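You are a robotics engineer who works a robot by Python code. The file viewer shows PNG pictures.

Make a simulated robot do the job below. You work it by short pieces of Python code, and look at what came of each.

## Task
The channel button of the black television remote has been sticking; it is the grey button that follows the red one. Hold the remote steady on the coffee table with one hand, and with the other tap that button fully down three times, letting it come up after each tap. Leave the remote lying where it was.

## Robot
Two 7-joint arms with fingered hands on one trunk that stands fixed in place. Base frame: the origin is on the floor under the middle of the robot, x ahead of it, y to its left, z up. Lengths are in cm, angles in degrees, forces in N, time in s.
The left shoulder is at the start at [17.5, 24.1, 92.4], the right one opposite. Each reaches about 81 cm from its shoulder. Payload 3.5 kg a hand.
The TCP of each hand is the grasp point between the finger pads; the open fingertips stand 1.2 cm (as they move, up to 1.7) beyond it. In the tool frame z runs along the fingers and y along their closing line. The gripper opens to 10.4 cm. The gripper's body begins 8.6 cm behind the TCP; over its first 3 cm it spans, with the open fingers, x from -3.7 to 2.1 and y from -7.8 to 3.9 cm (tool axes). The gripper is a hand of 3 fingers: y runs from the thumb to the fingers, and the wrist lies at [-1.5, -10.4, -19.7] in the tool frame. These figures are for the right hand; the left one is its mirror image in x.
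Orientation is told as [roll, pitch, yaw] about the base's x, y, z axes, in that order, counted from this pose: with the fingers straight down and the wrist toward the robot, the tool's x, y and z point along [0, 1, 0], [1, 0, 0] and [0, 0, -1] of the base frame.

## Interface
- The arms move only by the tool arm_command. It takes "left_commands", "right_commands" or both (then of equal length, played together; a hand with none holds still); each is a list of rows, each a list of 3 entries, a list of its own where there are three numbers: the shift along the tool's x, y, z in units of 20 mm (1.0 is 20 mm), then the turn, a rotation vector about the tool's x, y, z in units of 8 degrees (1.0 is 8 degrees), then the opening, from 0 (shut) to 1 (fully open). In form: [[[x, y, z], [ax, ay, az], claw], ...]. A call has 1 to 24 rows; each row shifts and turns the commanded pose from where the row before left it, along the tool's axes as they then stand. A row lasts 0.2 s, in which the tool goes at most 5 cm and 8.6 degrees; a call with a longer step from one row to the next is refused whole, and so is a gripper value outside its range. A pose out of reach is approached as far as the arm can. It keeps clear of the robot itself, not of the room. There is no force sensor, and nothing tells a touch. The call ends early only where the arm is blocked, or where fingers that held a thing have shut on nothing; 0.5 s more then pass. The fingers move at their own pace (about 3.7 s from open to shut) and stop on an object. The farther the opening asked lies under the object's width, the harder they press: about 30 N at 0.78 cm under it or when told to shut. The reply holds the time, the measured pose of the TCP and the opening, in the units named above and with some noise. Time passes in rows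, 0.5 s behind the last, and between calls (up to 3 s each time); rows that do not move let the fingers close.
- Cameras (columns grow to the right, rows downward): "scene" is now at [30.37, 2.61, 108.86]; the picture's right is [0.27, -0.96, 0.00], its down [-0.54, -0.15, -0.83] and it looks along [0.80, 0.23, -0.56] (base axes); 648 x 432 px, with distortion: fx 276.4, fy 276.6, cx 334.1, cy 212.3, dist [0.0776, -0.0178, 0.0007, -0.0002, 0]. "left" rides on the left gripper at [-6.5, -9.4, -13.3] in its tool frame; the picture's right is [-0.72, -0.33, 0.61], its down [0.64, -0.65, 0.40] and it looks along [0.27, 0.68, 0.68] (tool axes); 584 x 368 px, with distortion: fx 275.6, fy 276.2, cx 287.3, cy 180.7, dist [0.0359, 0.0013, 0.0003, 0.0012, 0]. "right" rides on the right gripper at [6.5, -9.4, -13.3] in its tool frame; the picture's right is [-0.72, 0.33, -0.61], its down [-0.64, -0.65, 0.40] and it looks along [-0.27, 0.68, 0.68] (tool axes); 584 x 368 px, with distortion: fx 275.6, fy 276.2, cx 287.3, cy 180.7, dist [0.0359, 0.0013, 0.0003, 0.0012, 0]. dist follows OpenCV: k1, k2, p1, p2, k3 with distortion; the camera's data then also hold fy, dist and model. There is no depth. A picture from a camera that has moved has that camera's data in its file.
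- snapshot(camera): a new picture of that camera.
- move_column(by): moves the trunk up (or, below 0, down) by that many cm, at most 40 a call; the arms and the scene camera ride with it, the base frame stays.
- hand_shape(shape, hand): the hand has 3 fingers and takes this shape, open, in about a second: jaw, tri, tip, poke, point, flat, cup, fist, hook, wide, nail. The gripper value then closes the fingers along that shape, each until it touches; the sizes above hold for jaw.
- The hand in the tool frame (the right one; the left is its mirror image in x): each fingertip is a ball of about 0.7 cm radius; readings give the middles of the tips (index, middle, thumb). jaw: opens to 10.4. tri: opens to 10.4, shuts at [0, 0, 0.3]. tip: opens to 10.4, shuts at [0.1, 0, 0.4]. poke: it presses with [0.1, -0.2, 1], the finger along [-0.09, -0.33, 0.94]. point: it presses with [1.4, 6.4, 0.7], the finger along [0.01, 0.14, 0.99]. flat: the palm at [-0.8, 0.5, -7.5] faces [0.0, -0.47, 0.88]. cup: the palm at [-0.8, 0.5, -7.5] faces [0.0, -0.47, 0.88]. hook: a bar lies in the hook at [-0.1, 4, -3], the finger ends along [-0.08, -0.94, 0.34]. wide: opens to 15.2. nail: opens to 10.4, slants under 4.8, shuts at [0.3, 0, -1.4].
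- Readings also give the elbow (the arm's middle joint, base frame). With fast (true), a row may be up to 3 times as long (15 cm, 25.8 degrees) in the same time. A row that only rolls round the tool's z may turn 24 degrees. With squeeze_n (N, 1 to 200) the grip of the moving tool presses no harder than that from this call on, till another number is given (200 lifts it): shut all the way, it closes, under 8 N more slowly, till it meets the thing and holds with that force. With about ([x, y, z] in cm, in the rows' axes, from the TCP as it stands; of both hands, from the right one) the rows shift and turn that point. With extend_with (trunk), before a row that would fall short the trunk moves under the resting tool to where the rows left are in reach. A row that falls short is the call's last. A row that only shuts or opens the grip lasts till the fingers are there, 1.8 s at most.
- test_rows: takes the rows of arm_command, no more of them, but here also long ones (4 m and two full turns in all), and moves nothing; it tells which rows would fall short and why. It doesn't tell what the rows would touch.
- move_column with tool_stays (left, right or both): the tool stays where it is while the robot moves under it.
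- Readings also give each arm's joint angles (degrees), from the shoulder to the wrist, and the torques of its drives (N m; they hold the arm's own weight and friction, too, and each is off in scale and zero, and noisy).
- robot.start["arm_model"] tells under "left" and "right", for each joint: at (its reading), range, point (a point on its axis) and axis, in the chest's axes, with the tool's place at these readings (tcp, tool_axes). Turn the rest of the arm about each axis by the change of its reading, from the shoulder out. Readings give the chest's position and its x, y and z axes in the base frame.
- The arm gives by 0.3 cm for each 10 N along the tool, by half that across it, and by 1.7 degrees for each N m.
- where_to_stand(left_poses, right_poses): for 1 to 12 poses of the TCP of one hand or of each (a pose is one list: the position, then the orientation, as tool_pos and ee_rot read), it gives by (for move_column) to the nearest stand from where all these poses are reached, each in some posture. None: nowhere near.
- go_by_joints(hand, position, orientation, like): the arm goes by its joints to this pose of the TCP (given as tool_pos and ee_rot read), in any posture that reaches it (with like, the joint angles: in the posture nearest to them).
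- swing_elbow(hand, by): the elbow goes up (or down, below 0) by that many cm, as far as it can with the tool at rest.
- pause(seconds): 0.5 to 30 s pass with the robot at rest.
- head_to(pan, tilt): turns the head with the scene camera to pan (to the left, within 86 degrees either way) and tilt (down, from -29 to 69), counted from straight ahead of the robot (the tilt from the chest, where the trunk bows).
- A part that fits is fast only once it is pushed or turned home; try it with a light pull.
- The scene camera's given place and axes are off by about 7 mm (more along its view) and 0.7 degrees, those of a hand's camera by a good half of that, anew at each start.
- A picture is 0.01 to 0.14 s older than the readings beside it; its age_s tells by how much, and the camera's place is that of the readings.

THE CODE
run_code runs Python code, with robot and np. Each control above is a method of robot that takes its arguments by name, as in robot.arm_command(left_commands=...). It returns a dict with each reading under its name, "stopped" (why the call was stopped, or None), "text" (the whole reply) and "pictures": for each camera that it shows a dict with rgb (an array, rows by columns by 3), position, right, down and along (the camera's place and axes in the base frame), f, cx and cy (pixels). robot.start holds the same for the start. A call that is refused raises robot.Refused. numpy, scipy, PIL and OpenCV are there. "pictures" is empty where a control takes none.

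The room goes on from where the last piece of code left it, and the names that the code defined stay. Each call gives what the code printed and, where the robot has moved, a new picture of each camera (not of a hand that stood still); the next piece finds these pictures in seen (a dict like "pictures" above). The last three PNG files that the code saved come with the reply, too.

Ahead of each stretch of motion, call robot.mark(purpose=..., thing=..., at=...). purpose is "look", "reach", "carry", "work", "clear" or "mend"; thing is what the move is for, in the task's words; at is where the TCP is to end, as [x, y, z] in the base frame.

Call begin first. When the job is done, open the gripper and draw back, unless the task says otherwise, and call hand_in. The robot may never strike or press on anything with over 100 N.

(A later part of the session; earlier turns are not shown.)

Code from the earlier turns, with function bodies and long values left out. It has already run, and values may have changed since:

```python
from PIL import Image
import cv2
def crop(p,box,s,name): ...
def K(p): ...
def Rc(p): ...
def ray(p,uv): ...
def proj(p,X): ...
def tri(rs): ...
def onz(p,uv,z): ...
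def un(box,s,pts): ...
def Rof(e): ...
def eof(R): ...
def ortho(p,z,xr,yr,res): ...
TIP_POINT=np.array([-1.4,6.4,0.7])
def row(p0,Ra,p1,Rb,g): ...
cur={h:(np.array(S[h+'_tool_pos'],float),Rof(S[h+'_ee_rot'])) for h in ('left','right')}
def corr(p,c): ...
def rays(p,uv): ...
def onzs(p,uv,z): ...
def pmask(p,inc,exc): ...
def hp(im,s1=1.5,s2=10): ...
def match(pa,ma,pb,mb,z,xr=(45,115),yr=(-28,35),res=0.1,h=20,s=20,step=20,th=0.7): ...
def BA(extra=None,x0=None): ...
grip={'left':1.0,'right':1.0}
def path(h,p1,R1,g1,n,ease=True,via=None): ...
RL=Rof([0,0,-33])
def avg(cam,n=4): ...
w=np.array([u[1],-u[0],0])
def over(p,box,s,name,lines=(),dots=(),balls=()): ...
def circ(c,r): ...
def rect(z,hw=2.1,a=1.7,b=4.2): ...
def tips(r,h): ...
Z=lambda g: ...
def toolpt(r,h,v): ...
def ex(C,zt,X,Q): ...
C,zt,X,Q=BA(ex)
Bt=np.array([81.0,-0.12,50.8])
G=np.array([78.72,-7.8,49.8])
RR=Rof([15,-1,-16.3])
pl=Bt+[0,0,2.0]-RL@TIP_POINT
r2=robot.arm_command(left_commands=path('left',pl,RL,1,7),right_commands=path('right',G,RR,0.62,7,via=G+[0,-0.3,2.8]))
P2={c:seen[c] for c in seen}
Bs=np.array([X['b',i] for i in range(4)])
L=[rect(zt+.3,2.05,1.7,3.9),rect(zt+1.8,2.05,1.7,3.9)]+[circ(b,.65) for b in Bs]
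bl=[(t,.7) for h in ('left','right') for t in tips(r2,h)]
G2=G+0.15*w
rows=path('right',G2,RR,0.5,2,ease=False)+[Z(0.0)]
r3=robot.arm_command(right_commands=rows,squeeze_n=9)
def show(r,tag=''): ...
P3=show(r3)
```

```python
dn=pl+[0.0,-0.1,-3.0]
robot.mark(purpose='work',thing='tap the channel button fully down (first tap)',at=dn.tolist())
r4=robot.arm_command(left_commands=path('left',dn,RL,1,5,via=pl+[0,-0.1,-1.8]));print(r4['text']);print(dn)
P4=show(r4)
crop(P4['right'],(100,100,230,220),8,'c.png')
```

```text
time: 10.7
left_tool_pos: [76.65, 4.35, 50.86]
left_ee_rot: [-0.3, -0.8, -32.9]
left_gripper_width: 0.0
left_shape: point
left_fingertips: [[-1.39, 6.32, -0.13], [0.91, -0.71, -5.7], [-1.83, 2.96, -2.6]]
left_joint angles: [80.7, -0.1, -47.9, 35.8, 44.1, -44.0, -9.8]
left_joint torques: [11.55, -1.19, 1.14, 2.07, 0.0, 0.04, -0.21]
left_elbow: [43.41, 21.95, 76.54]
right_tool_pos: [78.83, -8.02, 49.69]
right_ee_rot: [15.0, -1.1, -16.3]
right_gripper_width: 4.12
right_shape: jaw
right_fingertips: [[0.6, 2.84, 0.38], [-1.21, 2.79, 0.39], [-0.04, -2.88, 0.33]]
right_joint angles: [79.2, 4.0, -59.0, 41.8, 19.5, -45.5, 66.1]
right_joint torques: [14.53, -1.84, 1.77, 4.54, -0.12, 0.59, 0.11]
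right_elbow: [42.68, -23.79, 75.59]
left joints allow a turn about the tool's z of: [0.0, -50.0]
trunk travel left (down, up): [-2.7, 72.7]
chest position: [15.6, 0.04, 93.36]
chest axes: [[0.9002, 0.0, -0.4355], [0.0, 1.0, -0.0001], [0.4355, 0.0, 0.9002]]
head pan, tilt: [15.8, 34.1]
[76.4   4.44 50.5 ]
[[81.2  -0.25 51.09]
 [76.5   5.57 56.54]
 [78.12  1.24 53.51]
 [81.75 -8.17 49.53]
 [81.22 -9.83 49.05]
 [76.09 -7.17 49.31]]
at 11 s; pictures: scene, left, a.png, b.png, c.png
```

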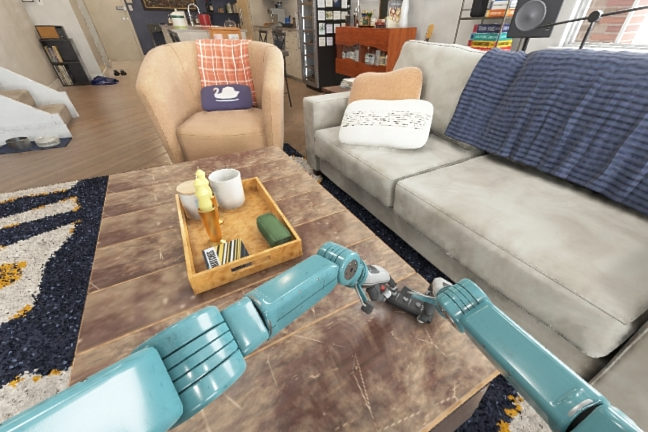

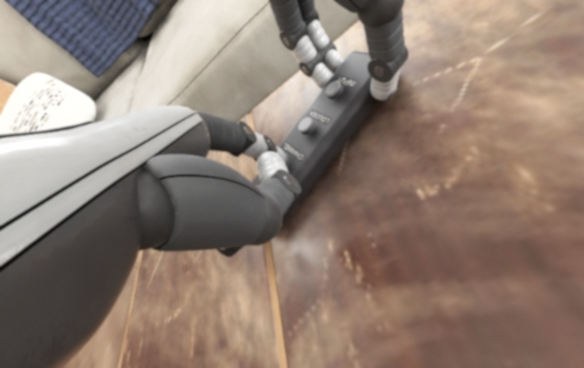

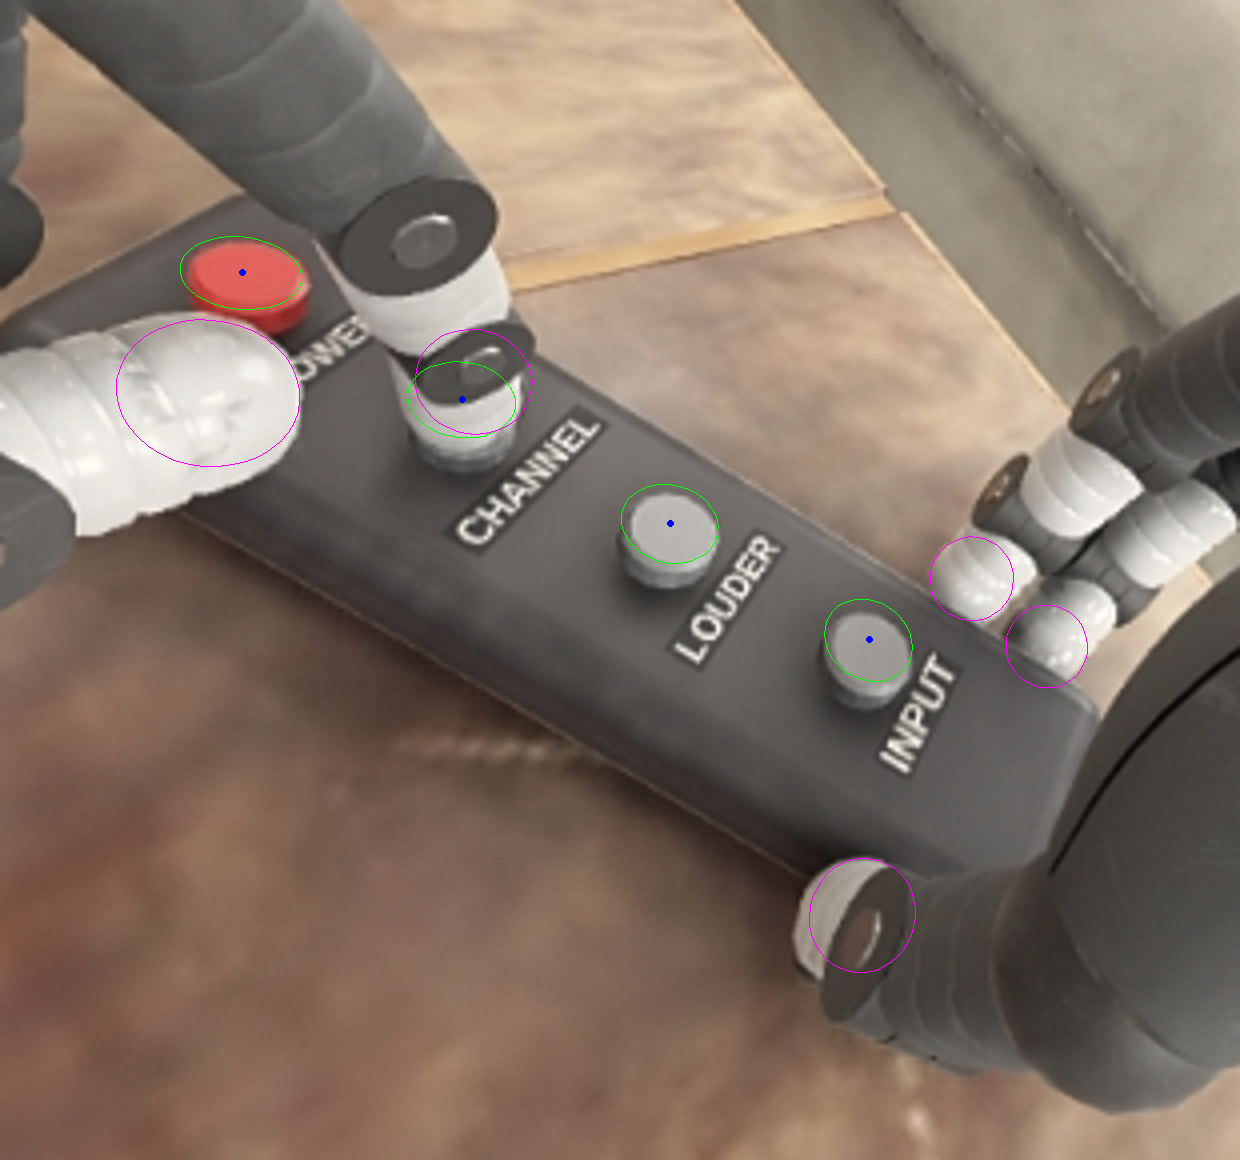

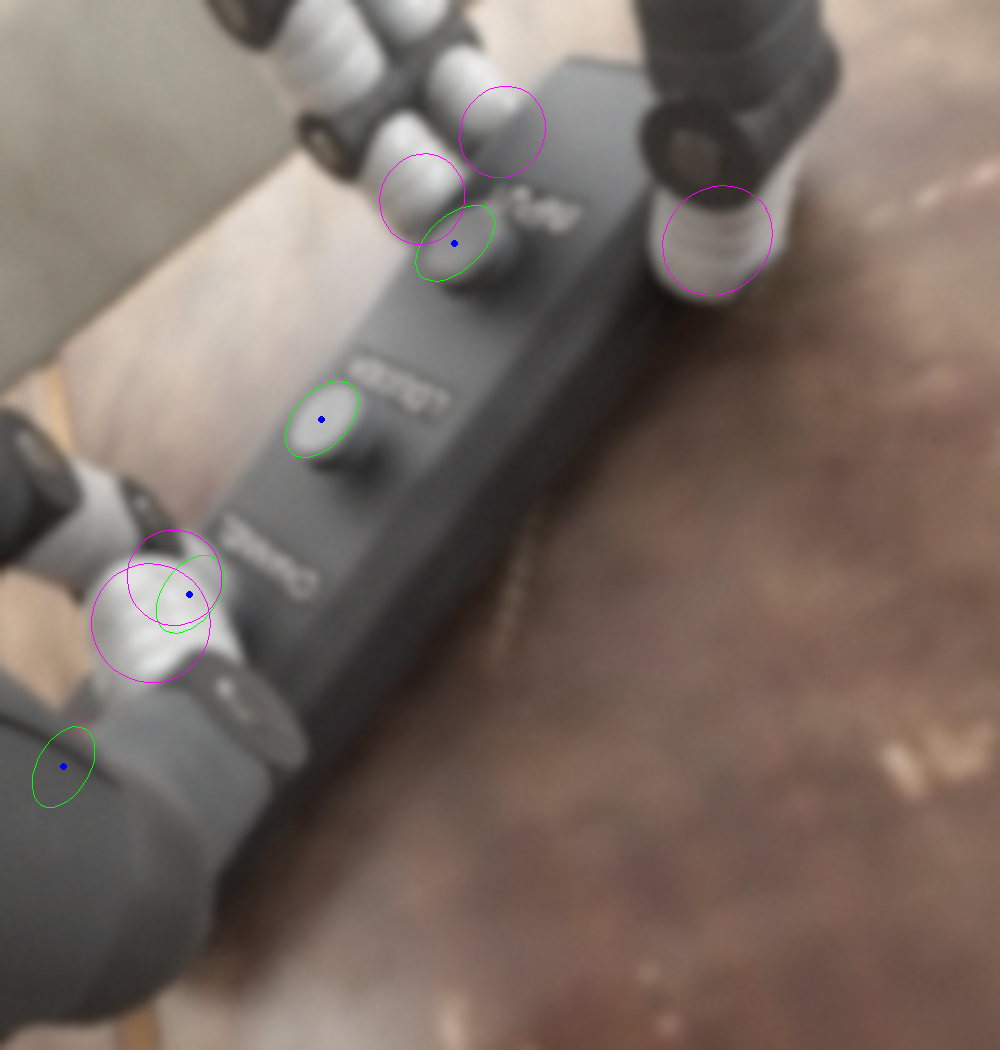

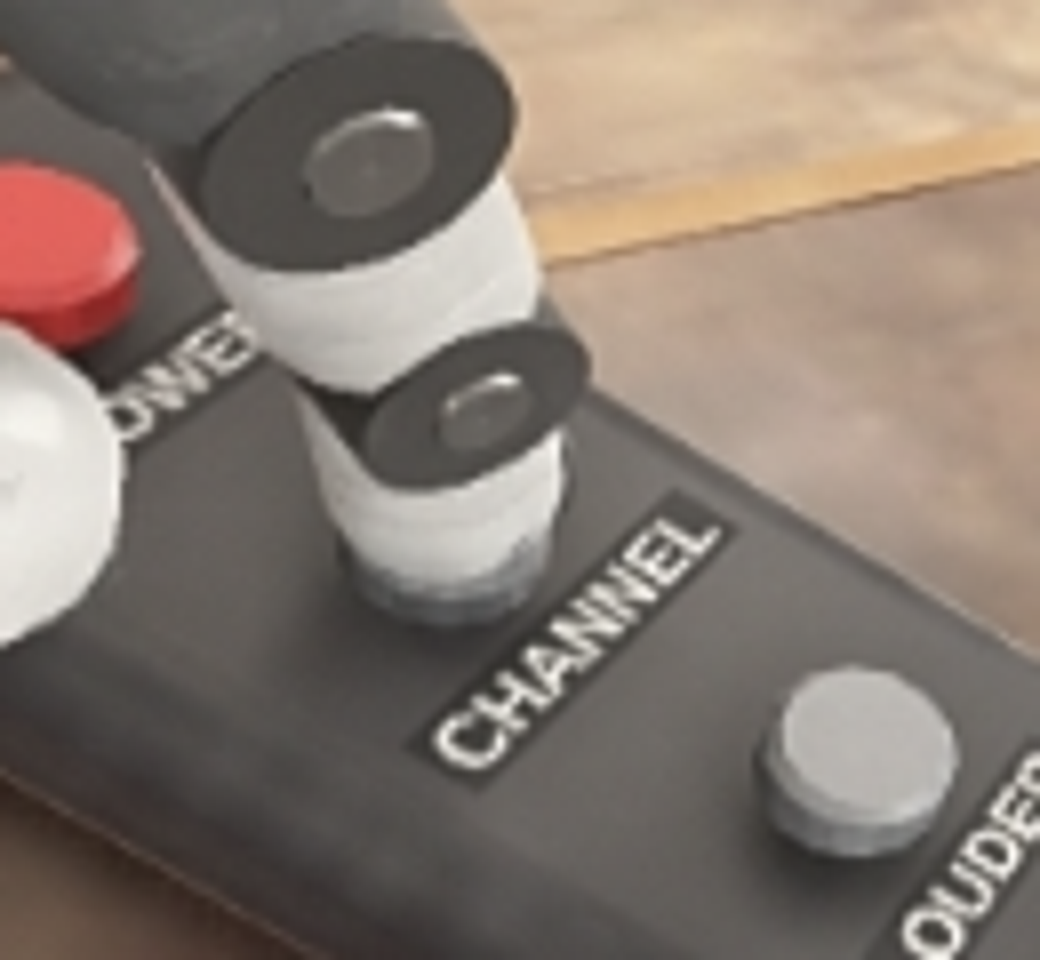

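```python
dn2=dn+[-0.22,0.06,-0.45]
robot.mark(purpose='work',thing='tap the channel button fully down (first tap)',at=dn2.tolist())
r5=robot.arm_command(left_commands=path('left',dn2,RL,1,1));print(r5['text']);print(dn2)
P5={c:robot.snapshot(camera=c)['pictures'][c] for c in ('right',)}
print(tips(r5,'left'))
def strip(ps,name,box=(130,130,185,195),s=10):
    Image.fromarray(np.hstack([np.array(Image.fromarray(p['right']['rgb']).crop(box).resize(((box[2]-box[0])*s,(box[3]-box[1])*s),Image.BICUBIC)) for p in ps])).save(name)
strip([P3,P4,P5],'a.png')
for p in (P3,P4,P5): print(p['right']['rgb'][166:184,153:159].mean((1,2)).round())
print(proj(corr(P5['right'],C[2]),np.array([Bs[1]-[0,0,d] for d in (0,.25,.5)])))
```

```text
time: 11.4
left_tool_pos: [76.53, 4.29, 50.42]
left_ee_rot: [-0.3, -1.7, -33.0]
left_gripper_width: 9.59
left_shape: point
left_fingertips: [[-1.24, 6.35, -0.03], [0.91, -0.71, -5.7], [-1.83, 2.96, -2.6]]
left_joint angles: [79.8, 0.5, -47.8, 36.9, 43.8, -43.4, -9.5]
left_joint torques: [9.51, -0.99, 0.63, 1.19, -0.03, -0.5, -0.29]
left_elbow: [42.82, 21.96, 76.14]
right_tool_pos: [78.82, -8.02, 49.69]
right_ee_rot: [15.0, -1.1, -16.3]
right_gripper_width: 4.11
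right_shape: jaw
right_fingertips: [[0.6, 2.84, 0.38], [-1.21, 2.79, 0.39], [-0.04, -2.88, 0.33]]
right_joint angles: [79.2, 4.0, -59.0, 41.7, 19.5, -45.5, 66.1]
right_joint torques: [14.44, -1.76, 1.76, 4.85, -0.02, 0.68, 0.13]
right_elbow: [42.55, -24.06, 75.74]
left joints allow a turn about the tool's z of: [0.0, -50.0]
trunk travel left (down, up): [-2.7, 72.7]
chest position: [15.57, 0.04, 93.36]
chest axes: [[0.9003, 0.0, -0.4353], [0.0, 1.0, -0.0001], [0.4353, 0.0001, 0.9003]]
head pan, tilt: [15.8, 34.1]
[76.18  4.5  50.05]
[[81.18 -0.21 50.64]
 [76.3   5.56 56.09]
 [77.96  1.2  53.12]]
[178. 179. 173. 150. 150. 132. 111. 107. 109. 108.  51.  45.  50.  53.
  59.  66.  73.  80.]
[198. 200. 198. 192. 183. 178. 156. 129. 120.  85.  82.  79.  58.  53.
  55.  56.  61.  65.]
[213. 211. 208. 200. 194. 190. 139. 145. 126.  87.  84.  79.  61.  59.
  62.  65.  69.  74.]
[[155.32 159.13]
 [154.99 161.98]
 [154.67 164.77]]
at 11 s; pictures: scene, left, a.png
```

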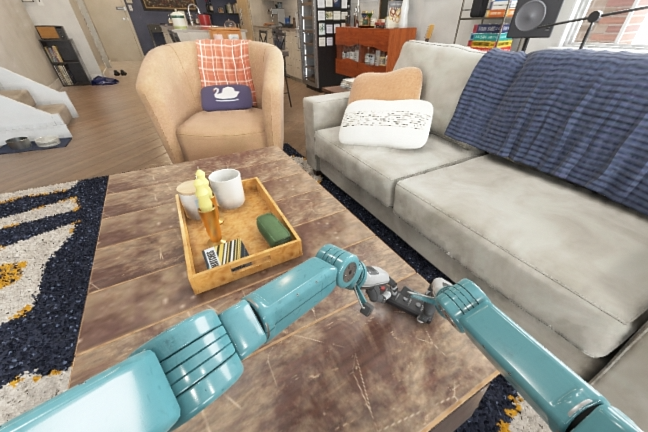

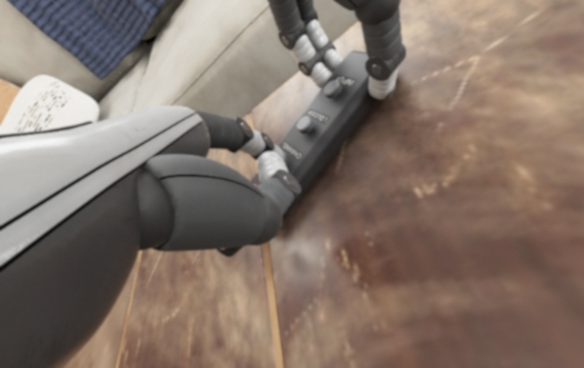

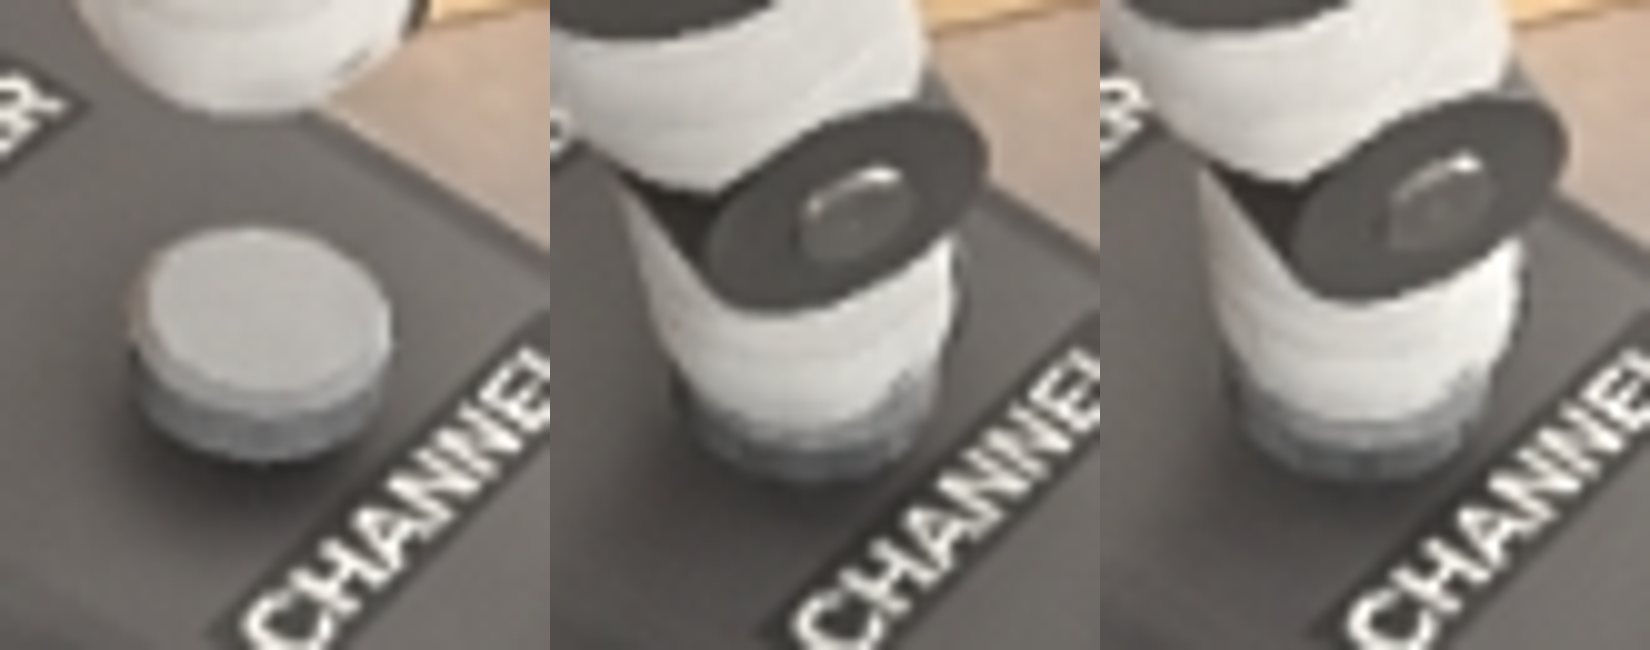

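```python
up=np.array([76.33,4.46,52.8]);dn3=np.array([76.28,4.47,50.3])
robot.mark(purpose='work',thing='let the channel button come up after the first tap',at=up.tolist())
r6=robot.arm_command(left_commands=path('left',up,RL,1,3))
def brief(r): print({k:r[k] for k in ('time','stopped','left_tool_pos','left_ee_rot','left_fingertips','left_joint torques','right_tool_pos','right_gripper_width')},tips(r,'left')[0])
def sn(): 
    p={'right':robot.snapshot(camera='right')['pictures']['right']};print(p['right']['rgb'][166:184,153:159].mean((1,2)).round());return p
brief(r6);P6=sn();strip([P3,P5,P6],'a.png',box=(130,110,185,195))
```

```text
{'time': 12.5, 'stopped': None, 'left_tool_pos': [76.43, 4.49, 52.86], 'left_ee_rot': [-0.1, -0.3, -32.8], 'left_fingertips': [[-1.42, 6.32, 0.04], [0.91, -0.71, -5.7], [-1.83, 2.96, -2.6]], 'left_joint torques': [14.82, -1.17, 2.3, 3.53, 0.13, 0.42, -0.19], 'right_tool_pos': [78.84, -7.97, 49.72], 'right_gripper_width': 3.97} [80.97 -0.13 52.86]
[158. 159. 161. 162. 154. 150. 146. 107.  96.  98. 100.  71.  39.  44.
  46.  52.  58.  65.]
at 12 s; pictures: scene, left, a.png
```

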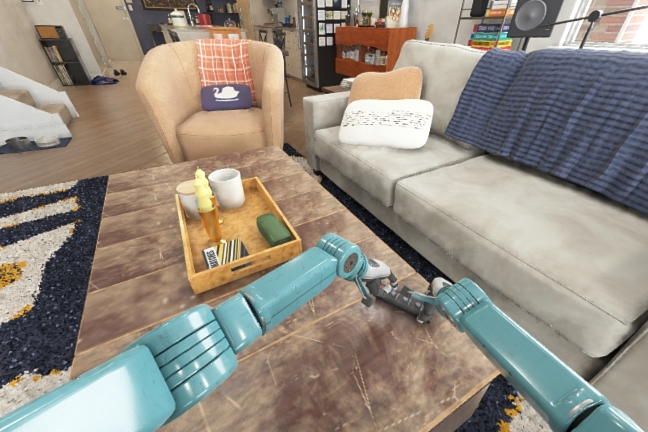

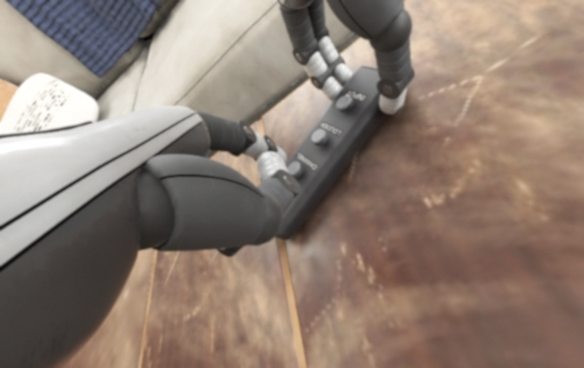

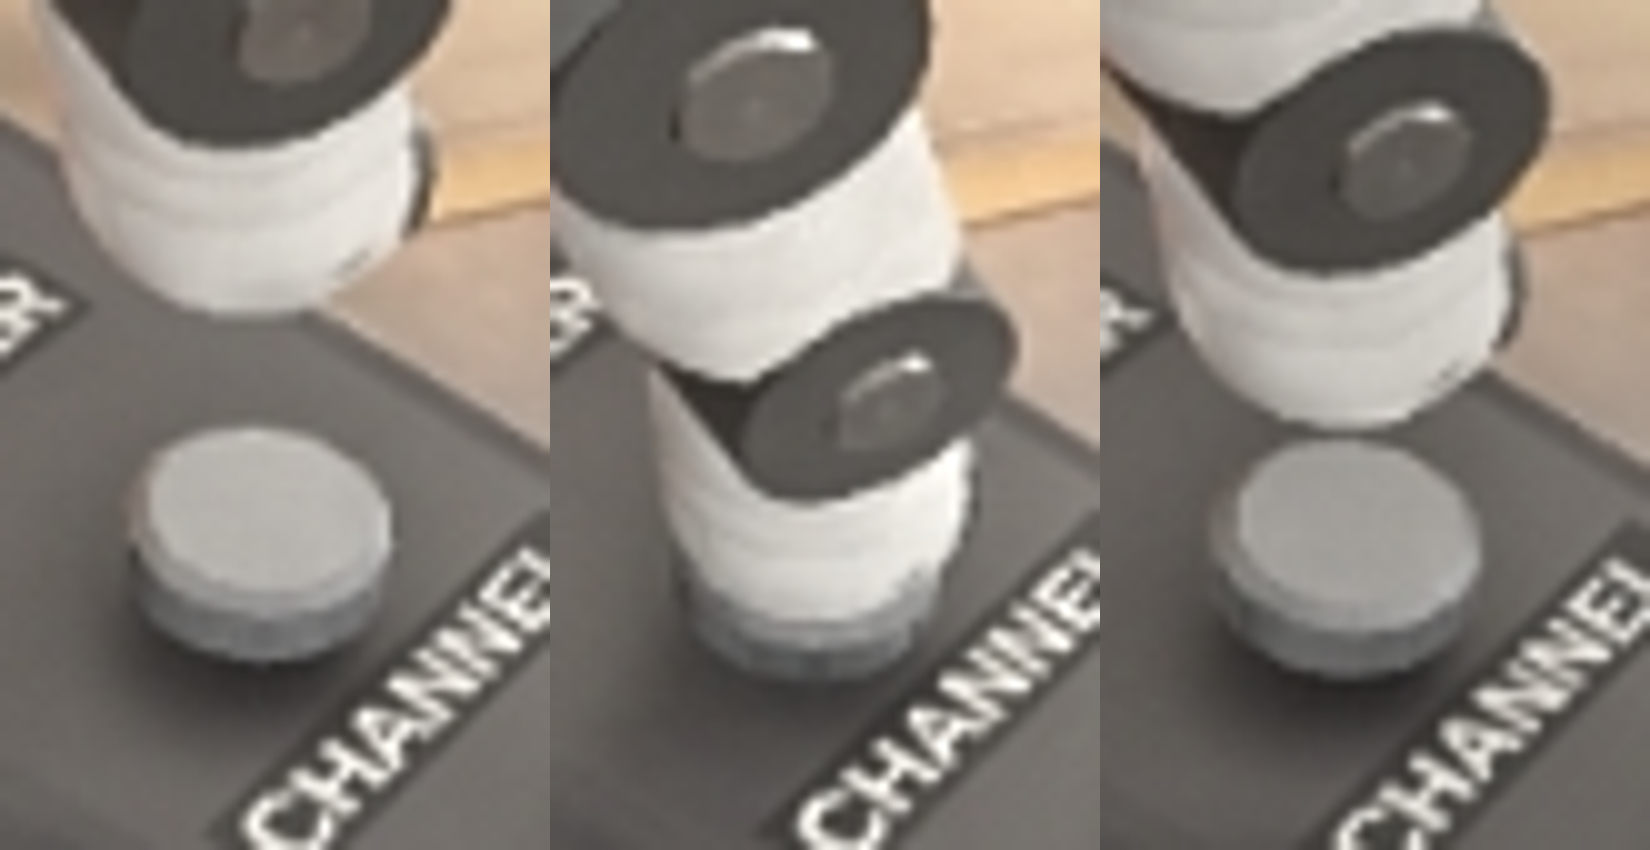

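```python
P6=show(r6)
def shift(a,b,box):
    x0,y0,x1,y1=box;A=hp(a['right']['rgb'],.7,6);Bb=hp(b['right']['rgb'],.7,6)
    r=cv2.matchTemplate(Bb[y0-8:y1+8,x0-8:x1+8],A[y0:y1,x0:x1],cv2.TM_CCOEFF_NORMED)
    r=cv2.resize(r,None,fx=10,fy=10,interpolation=cv2.INTER_CUBIC);_,m,_,l=cv2.minMaxLoc(r);return (np.array(l)+.5)/10-8.5,round(m,2)
BX={'label':(160,172,190,200),'button':(142,152,172,178),'louder':(194,182,222,208),'input':(245,210,270,238),'table':(245,95,280,125)}
for k,b in BX.items(): print(k,shift(P3,P6,b))
```

```text
[[80.97 -0.13 52.86]
 [76.31  5.66 58.55]
 [77.92  1.36 55.48]
 [81.62 -8.05 49.58]
 [81.24 -9.77 49.09]
 [76.09 -7.14 49.34]]
label (array([-1.15,  1.35]), 0.99)
button (array([-1.35,  1.85]), 0.94)
louder (array([-0.95,  1.25]), 0.99)
input (array([-0.55,  0.65]), 1.0)
table (array([0.35, 0.55]), 1.0)
at 12 s; pictures: a.png, b.png
```

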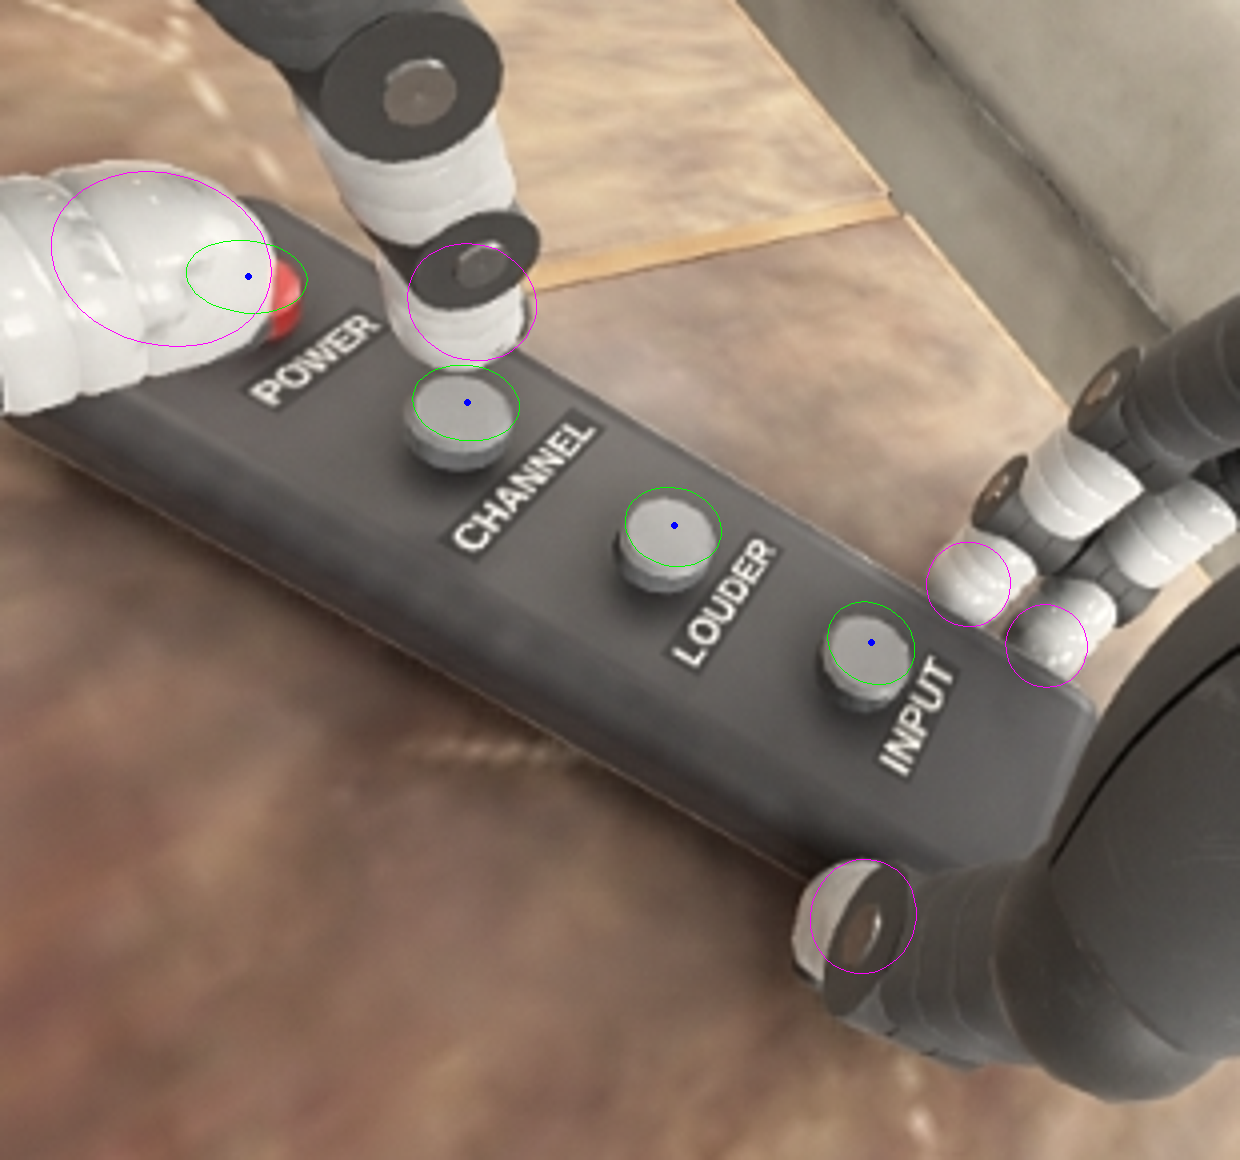

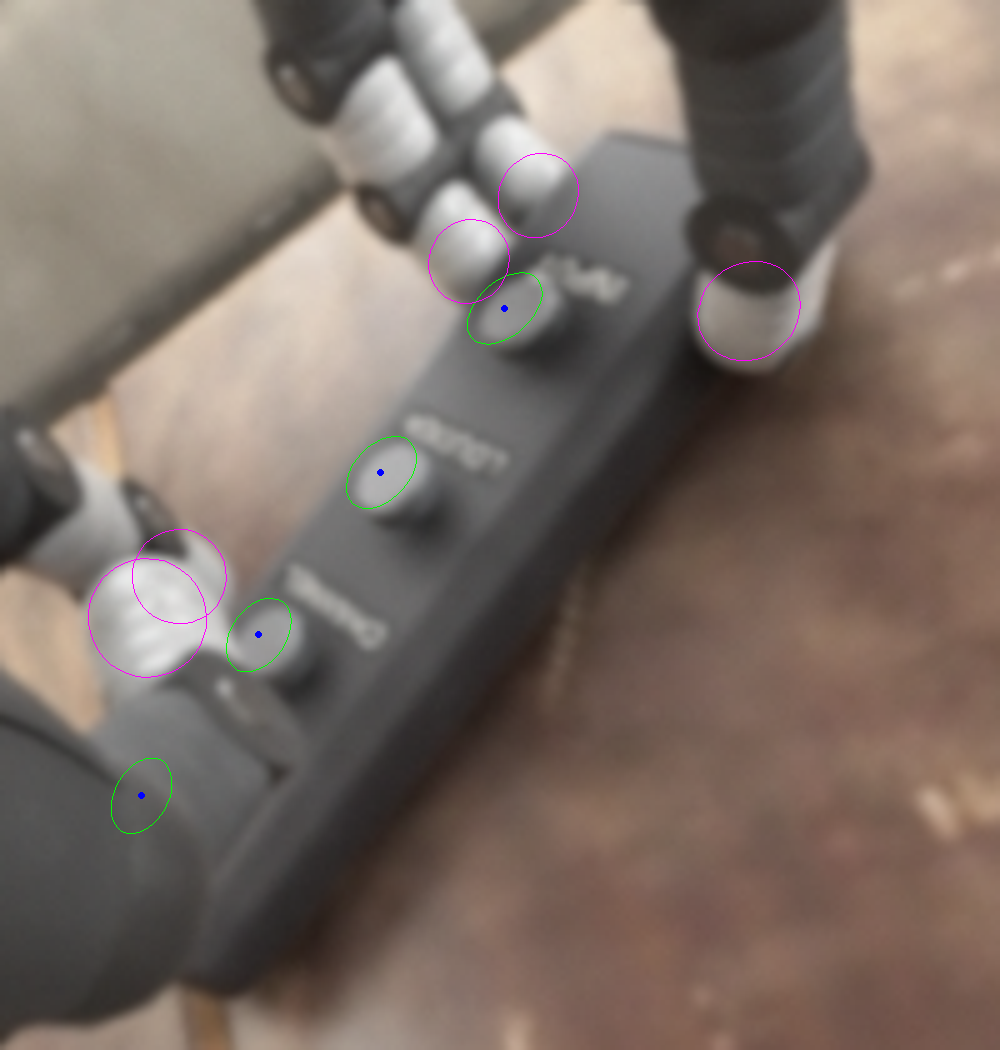

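```python
up=np.array([76.3,4.46,52.8]);dn3=np.array([76.2,4.48,50.3])
robot.mark(purpose='work',thing='tap the channel button fully down (second tap)',at=dn3.tolist())
r7=robot.arm_command(left_commands=path('left',dn3,RL,1,4));brief(r7);P7=sn()
robot.mark(purpose='work',thing='let the channel button come up after the second tap',at=up.tolist())
r8=robot.arm_command(left_commands=path('left',up,RL,1,3));brief(r8);P8=sn()
strip([P5,P7,P8],'a.png',box=(130,110,185,195))
for k,b in BX.items(): print(k,shift(P3,P7,b),shift(P3,P8,b))
```

```text
{'time': 13.7, 'stopped': None, 'left_tool_pos': [76.35, 4.35, 50.75], 'left_ee_rot': [-0.3, -1.1, -32.9], 'left_fingertips': [[-1.42, 6.32, 0.04], [0.91, -0.71, -5.7], [-1.83, 2.96, -2.6]], 'left_joint torques': [11.37, -0.85, 1.3, 1.89, 0.07, -0.1, -0.32], 'right_tool_pos': [78.82, -8.02, 49.72], 'right_gripper_width': 3.94} [80.88 -0.27 50.84]
[203. 203. 199. 200. 206. 205. 205. 198. 184. 140.  94.  97.  71.  50.
  50.  52.  55.  60.]
{'time': 15.0, 'stopped': None, 'left_tool_pos': [76.39, 4.28, 52.78], 'left_ee_rot': [-0.1, -0.1, -32.9], 'left_fingertips': [[-1.42, 6.32, 0.04], [0.91, -0.71, -5.7], [-1.83, 2.96, -2.6]], 'left_joint torques': [15.02, -1.81, 2.84, 3.01, 0.26, 0.54, -0.23], 'right_tool_pos': [78.85, -7.97, 49.69], 'right_gripper_width': 3.96} [80.93 -0.35 52.75]
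[170. 170. 156. 152. 147. 110. 105. 107. 110.  68.  44.  47.  50.  55.
  61.  68.  75.  80.]
label (array([-0.45,  0.45]), 0.99) (array([-0.55, -0.55]), 1.0)
button (array([-1.45,  3.75]), 0.51) (array([-0.35, -0.05]), 0.94)
louder (array([-0.55,  0.35]), 1.0) (array([-0.65, -0.45]), 1.0)
input (array([-0.45,  0.25]), 1.0) (array([-0.75, -0.35]), 1.0)
table (array([-0.45, -0.05]), 1.0) (array([-0.65,  0.05]), 0.99)
at 15 s; pictures: scene, a.png
```

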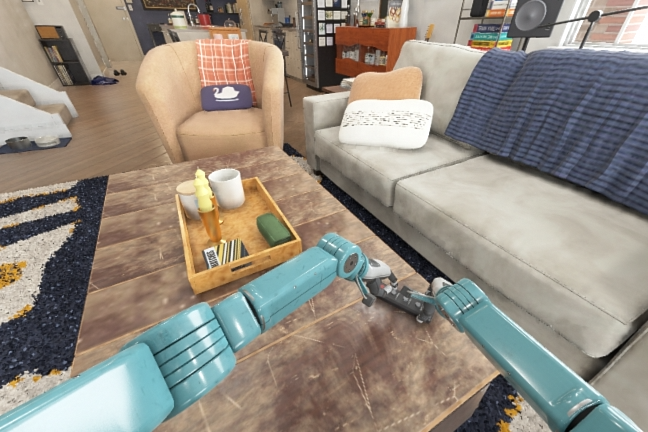

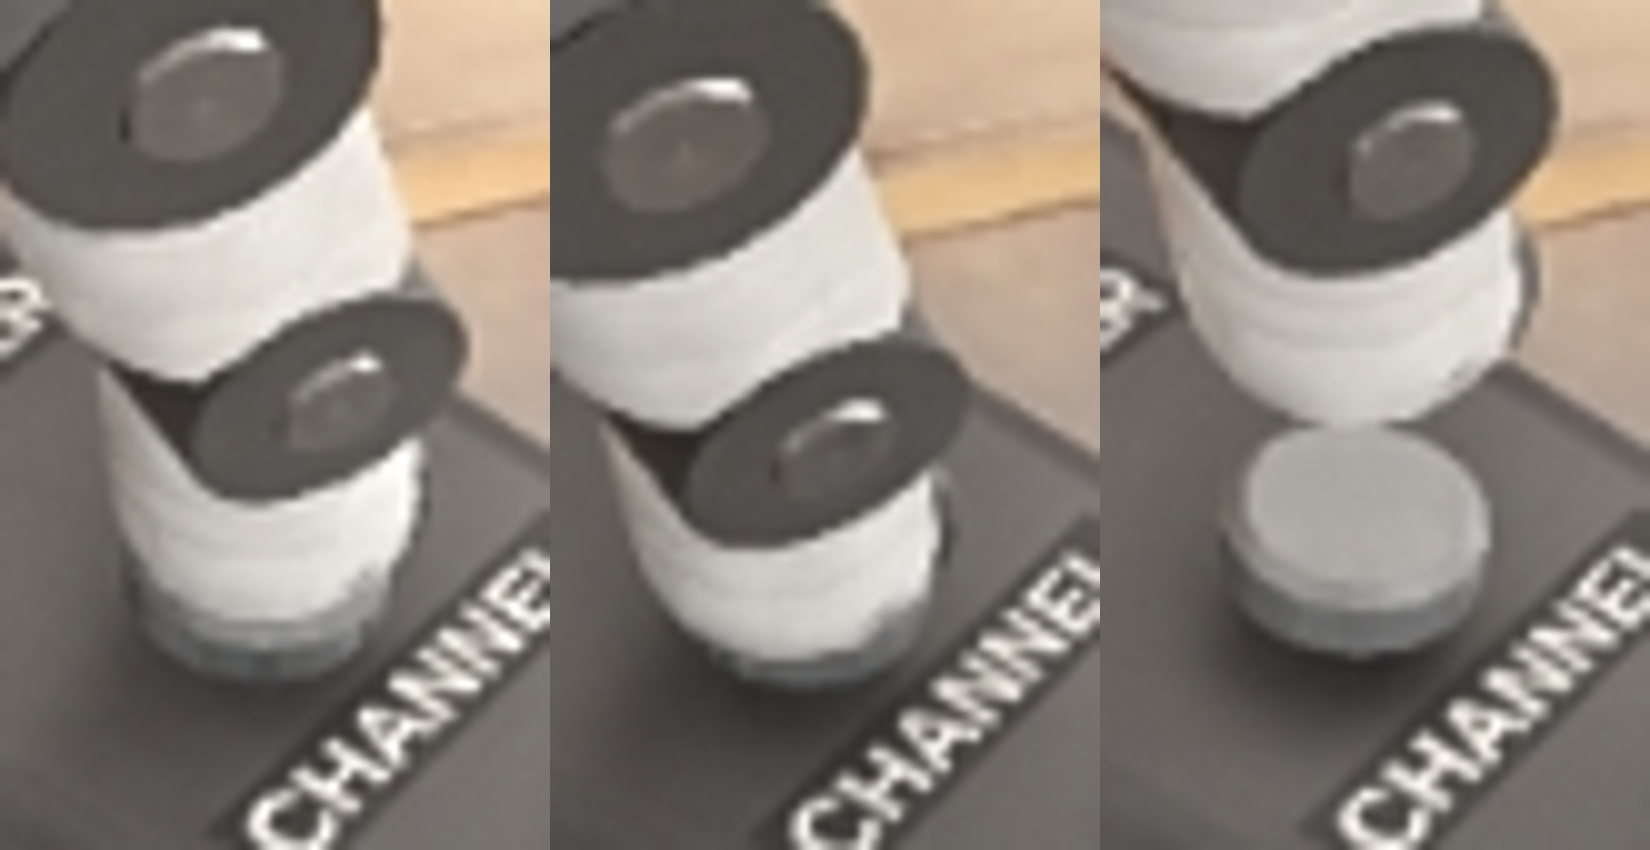

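```python
dn3=np.array([76.33,4.48,50.28])
robot.mark(purpose='work',thing='tap the channel button fully down (third tap)',at=dn3.tolist())
r9=robot.arm_command(left_commands=path('left',dn3,RL,1,4));brief(r9);P9=sn()
up2=np.array([76.3,4.5,54.5])
robot.mark(purpose='work',thing='let the channel button come up after the third tap',at=up2.tolist())
r10=robot.arm_command(left_commands=path('left',up2,RL,1,4));brief(r10);P10=sn()
strip([P5,P9,P10],'a.png',box=(130,110,185,195))
for k,b in BX.items(): print(k,shift(P3,P9,b),shift(P3,P10,b))
```

```text
{'time': 16.3, 'stopped': None, 'left_tool_pos': [76.56, 4.37, 50.66], 'left_ee_rot': [-0.3, -1.1, -33.1], 'left_fingertips': [[-1.42, 6.28, -0.08], [0.91, -0.71, -5.7], [-1.83, 2.96, -2.6]], 'left_joint torques': [11.38, -0.37, 1.26, 1.51, -0.06, -0.13, -0.29], 'right_tool_pos': [78.82, -7.98, 49.67], 'right_gripper_width': 4.1} [81.04 -0.25 50.87]
[200. 194. 189. 197. 195. 190. 177. 163. 107.  76.  54.  44.  48.  50.
  54.  58.  63.  66.]
{'time': 17.6, 'stopped': None, 'left_tool_pos': [76.43, 4.53, 54.46], 'left_ee_rot': [0.1, -0.1, -32.9], 'left_fingertips': [[-1.45, 6.29, -0.01], [0.91, -0.71, -5.7], [-1.83, 2.96, -2.6]], 'left_joint torques': [15.39, -0.95, 2.87, 3.59, 0.27, 0.44, -0.25], 'right_tool_pos': [78.84, -7.96, 49.65], 'right_gripper_width': 4.14} [80.92 -0.1  54.48]
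[187. 169. 160. 158. 126. 109. 111. 114.  85.  46.  49.  53.  58.  64.
  70.  77.  84.  89.]
label (array([ 0.35, -1.65]), 0.96) (array([ 0.35, -1.25]), 0.99)
button (array([0.35, 1.55]), 0.47) (array([ 0.45, -1.25]), 0.99)
louder (array([-0.35, -1.45]), 0.99) (array([-0.15, -0.95]), 1.0)
input (array([-0.55, -0.95]), 1.0) (array([-0.35, -0.55]), 1.0)
table (array([-0.85, -0.35]), 1.0) (array([-0.75, -0.25]), 1.0)
at 18 s; pictures: scene, left, a.png
```

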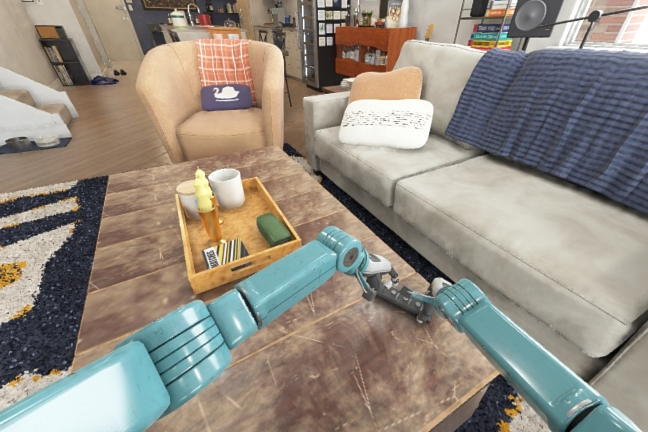

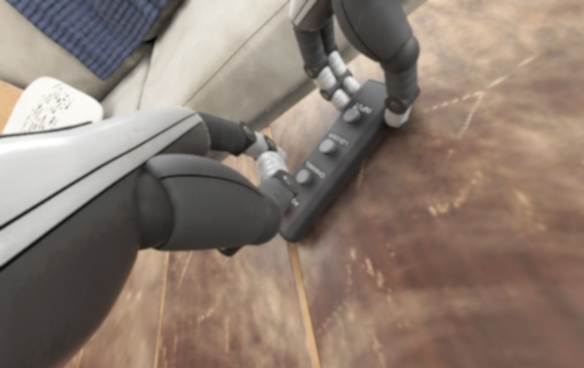

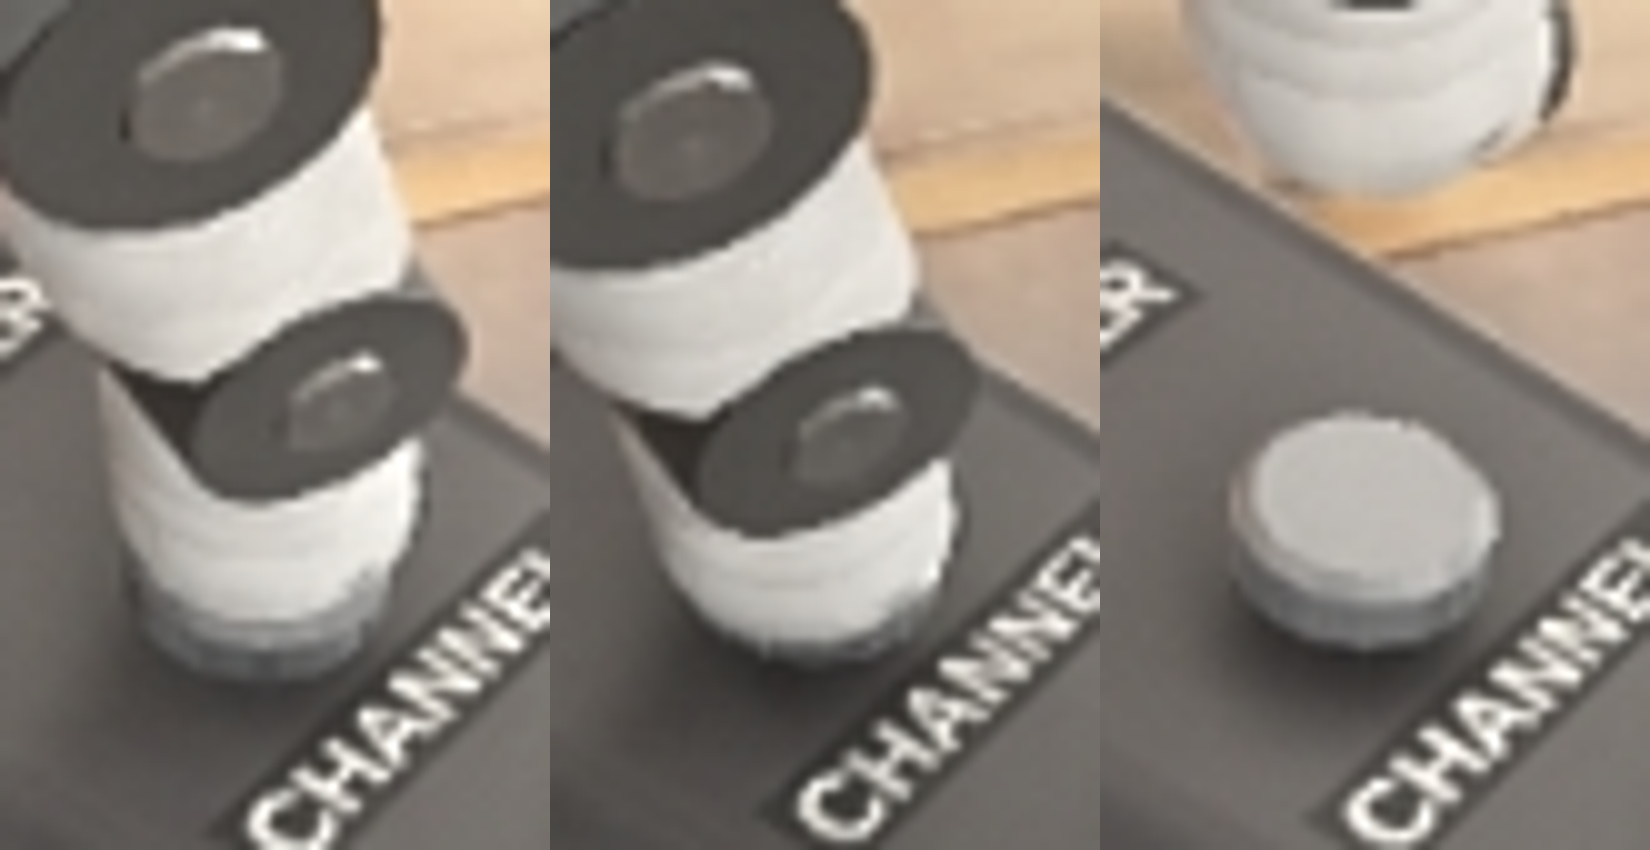

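```python
er=np.array([70.,-14.,65.]);el=np.array([68.,10.,67.])
robot.mark(purpose='clear',thing='black television remote',at=er.tolist())
grip['right']=0.68
Rr=[Z(0.68)]+path('right',er,RR,1.0,10,via=cur['right'][0]+[0,-0.8,11])
Lr=[Z(1.0)]+path('left',el,RL,1.0,10,via=cur['left'][0]+[-0.5,0.8,9])
print(robot.test_rows(left_commands=Lr,right_commands=Rr)['text'])
r11=robot.arm_command(left_commands=Lr,right_commands=Rr);print(r11['text'])
PF={c:robot.snapshot(camera=c)['pictures'][c] for c in ('scene','right')}
over(corr(PF['scene'],C[0]),(360,270,450,335),10,'a.png',[circ(b,.65) for b in Bs],Bs)
over(corr(PF['right'],C[2]),(40,60,290,280),4,'b.png',[circ(b,.65) for b in Bs],Bs);
```

```text
every row is in reach
left fingertips at the last pose, as now bent (base frame): [[72.6, 5.3, 67.0], [68.0, 11.1, 72.7], [69.6, 6.8, 69.7]]
right fingertips at the last pose, as now bent (base frame): [[72.9, -14.2, 64.8], [72.4, -15.8, 64.3], [67.3, -13.1, 64.6]]
time: 21.3
left_tool_pos: [68.12, 9.9, 66.88]
left_ee_rot: [-0.1, 0.0, -33.1]
left_gripper_width: 0.0
left_shape: point
left_fingertips: [[-1.45, 6.29, -0.01], [0.91, -0.71, -5.7], [-1.83, 2.96, -2.6]]
left_joint angles: [78.0, 24.6, -45.4, 94.7, 45.3, -78.8, 14.2]
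left_joint torques: [13.92, 0.2, 4.55, 2.27, 0.14, 0.44, -0.22]
left_elbow: [41.16, 34.86, 76.6]
right_tool_pos: [70.01, -14.0, 64.97]
right_ee_rot: [15.0, -1.2, -16.6]
right_gripper_width: 9.6
right_shape: jaw
right_fingertips: [[0.53, 5.8, 0.25], [-1.13, 5.9, 0.38], [0.0, -5.99, 0.07]]
right_joint angles: [77.7, 31.0, -54.2, 99.7, 28.2, -80.4, 73.1]
right_joint torques: [12.85, 1.07, 4.15, 2.98, -0.34, 0.46, 0.08]
right_elbow: [39.4, -37.62, 76.96]
left joints allow a turn about the tool's z of: [90.0, -140.0]
right joints allow a turn about the tool's z of: [110.0, -130.0]
trunk travel left (down, up): [-2.7, 72.7]
chest position: [15.84, -0.08, 93.26]
chest axes: [[0.8993, 0.0, -0.4373], [0.0, 1.0, 0.0], [0.4373, 0.0, 0.8993]]
head pan, tilt: [15.8, 34.1]
at 22 s; pictures: scene, right, left, a.png, b.png
```

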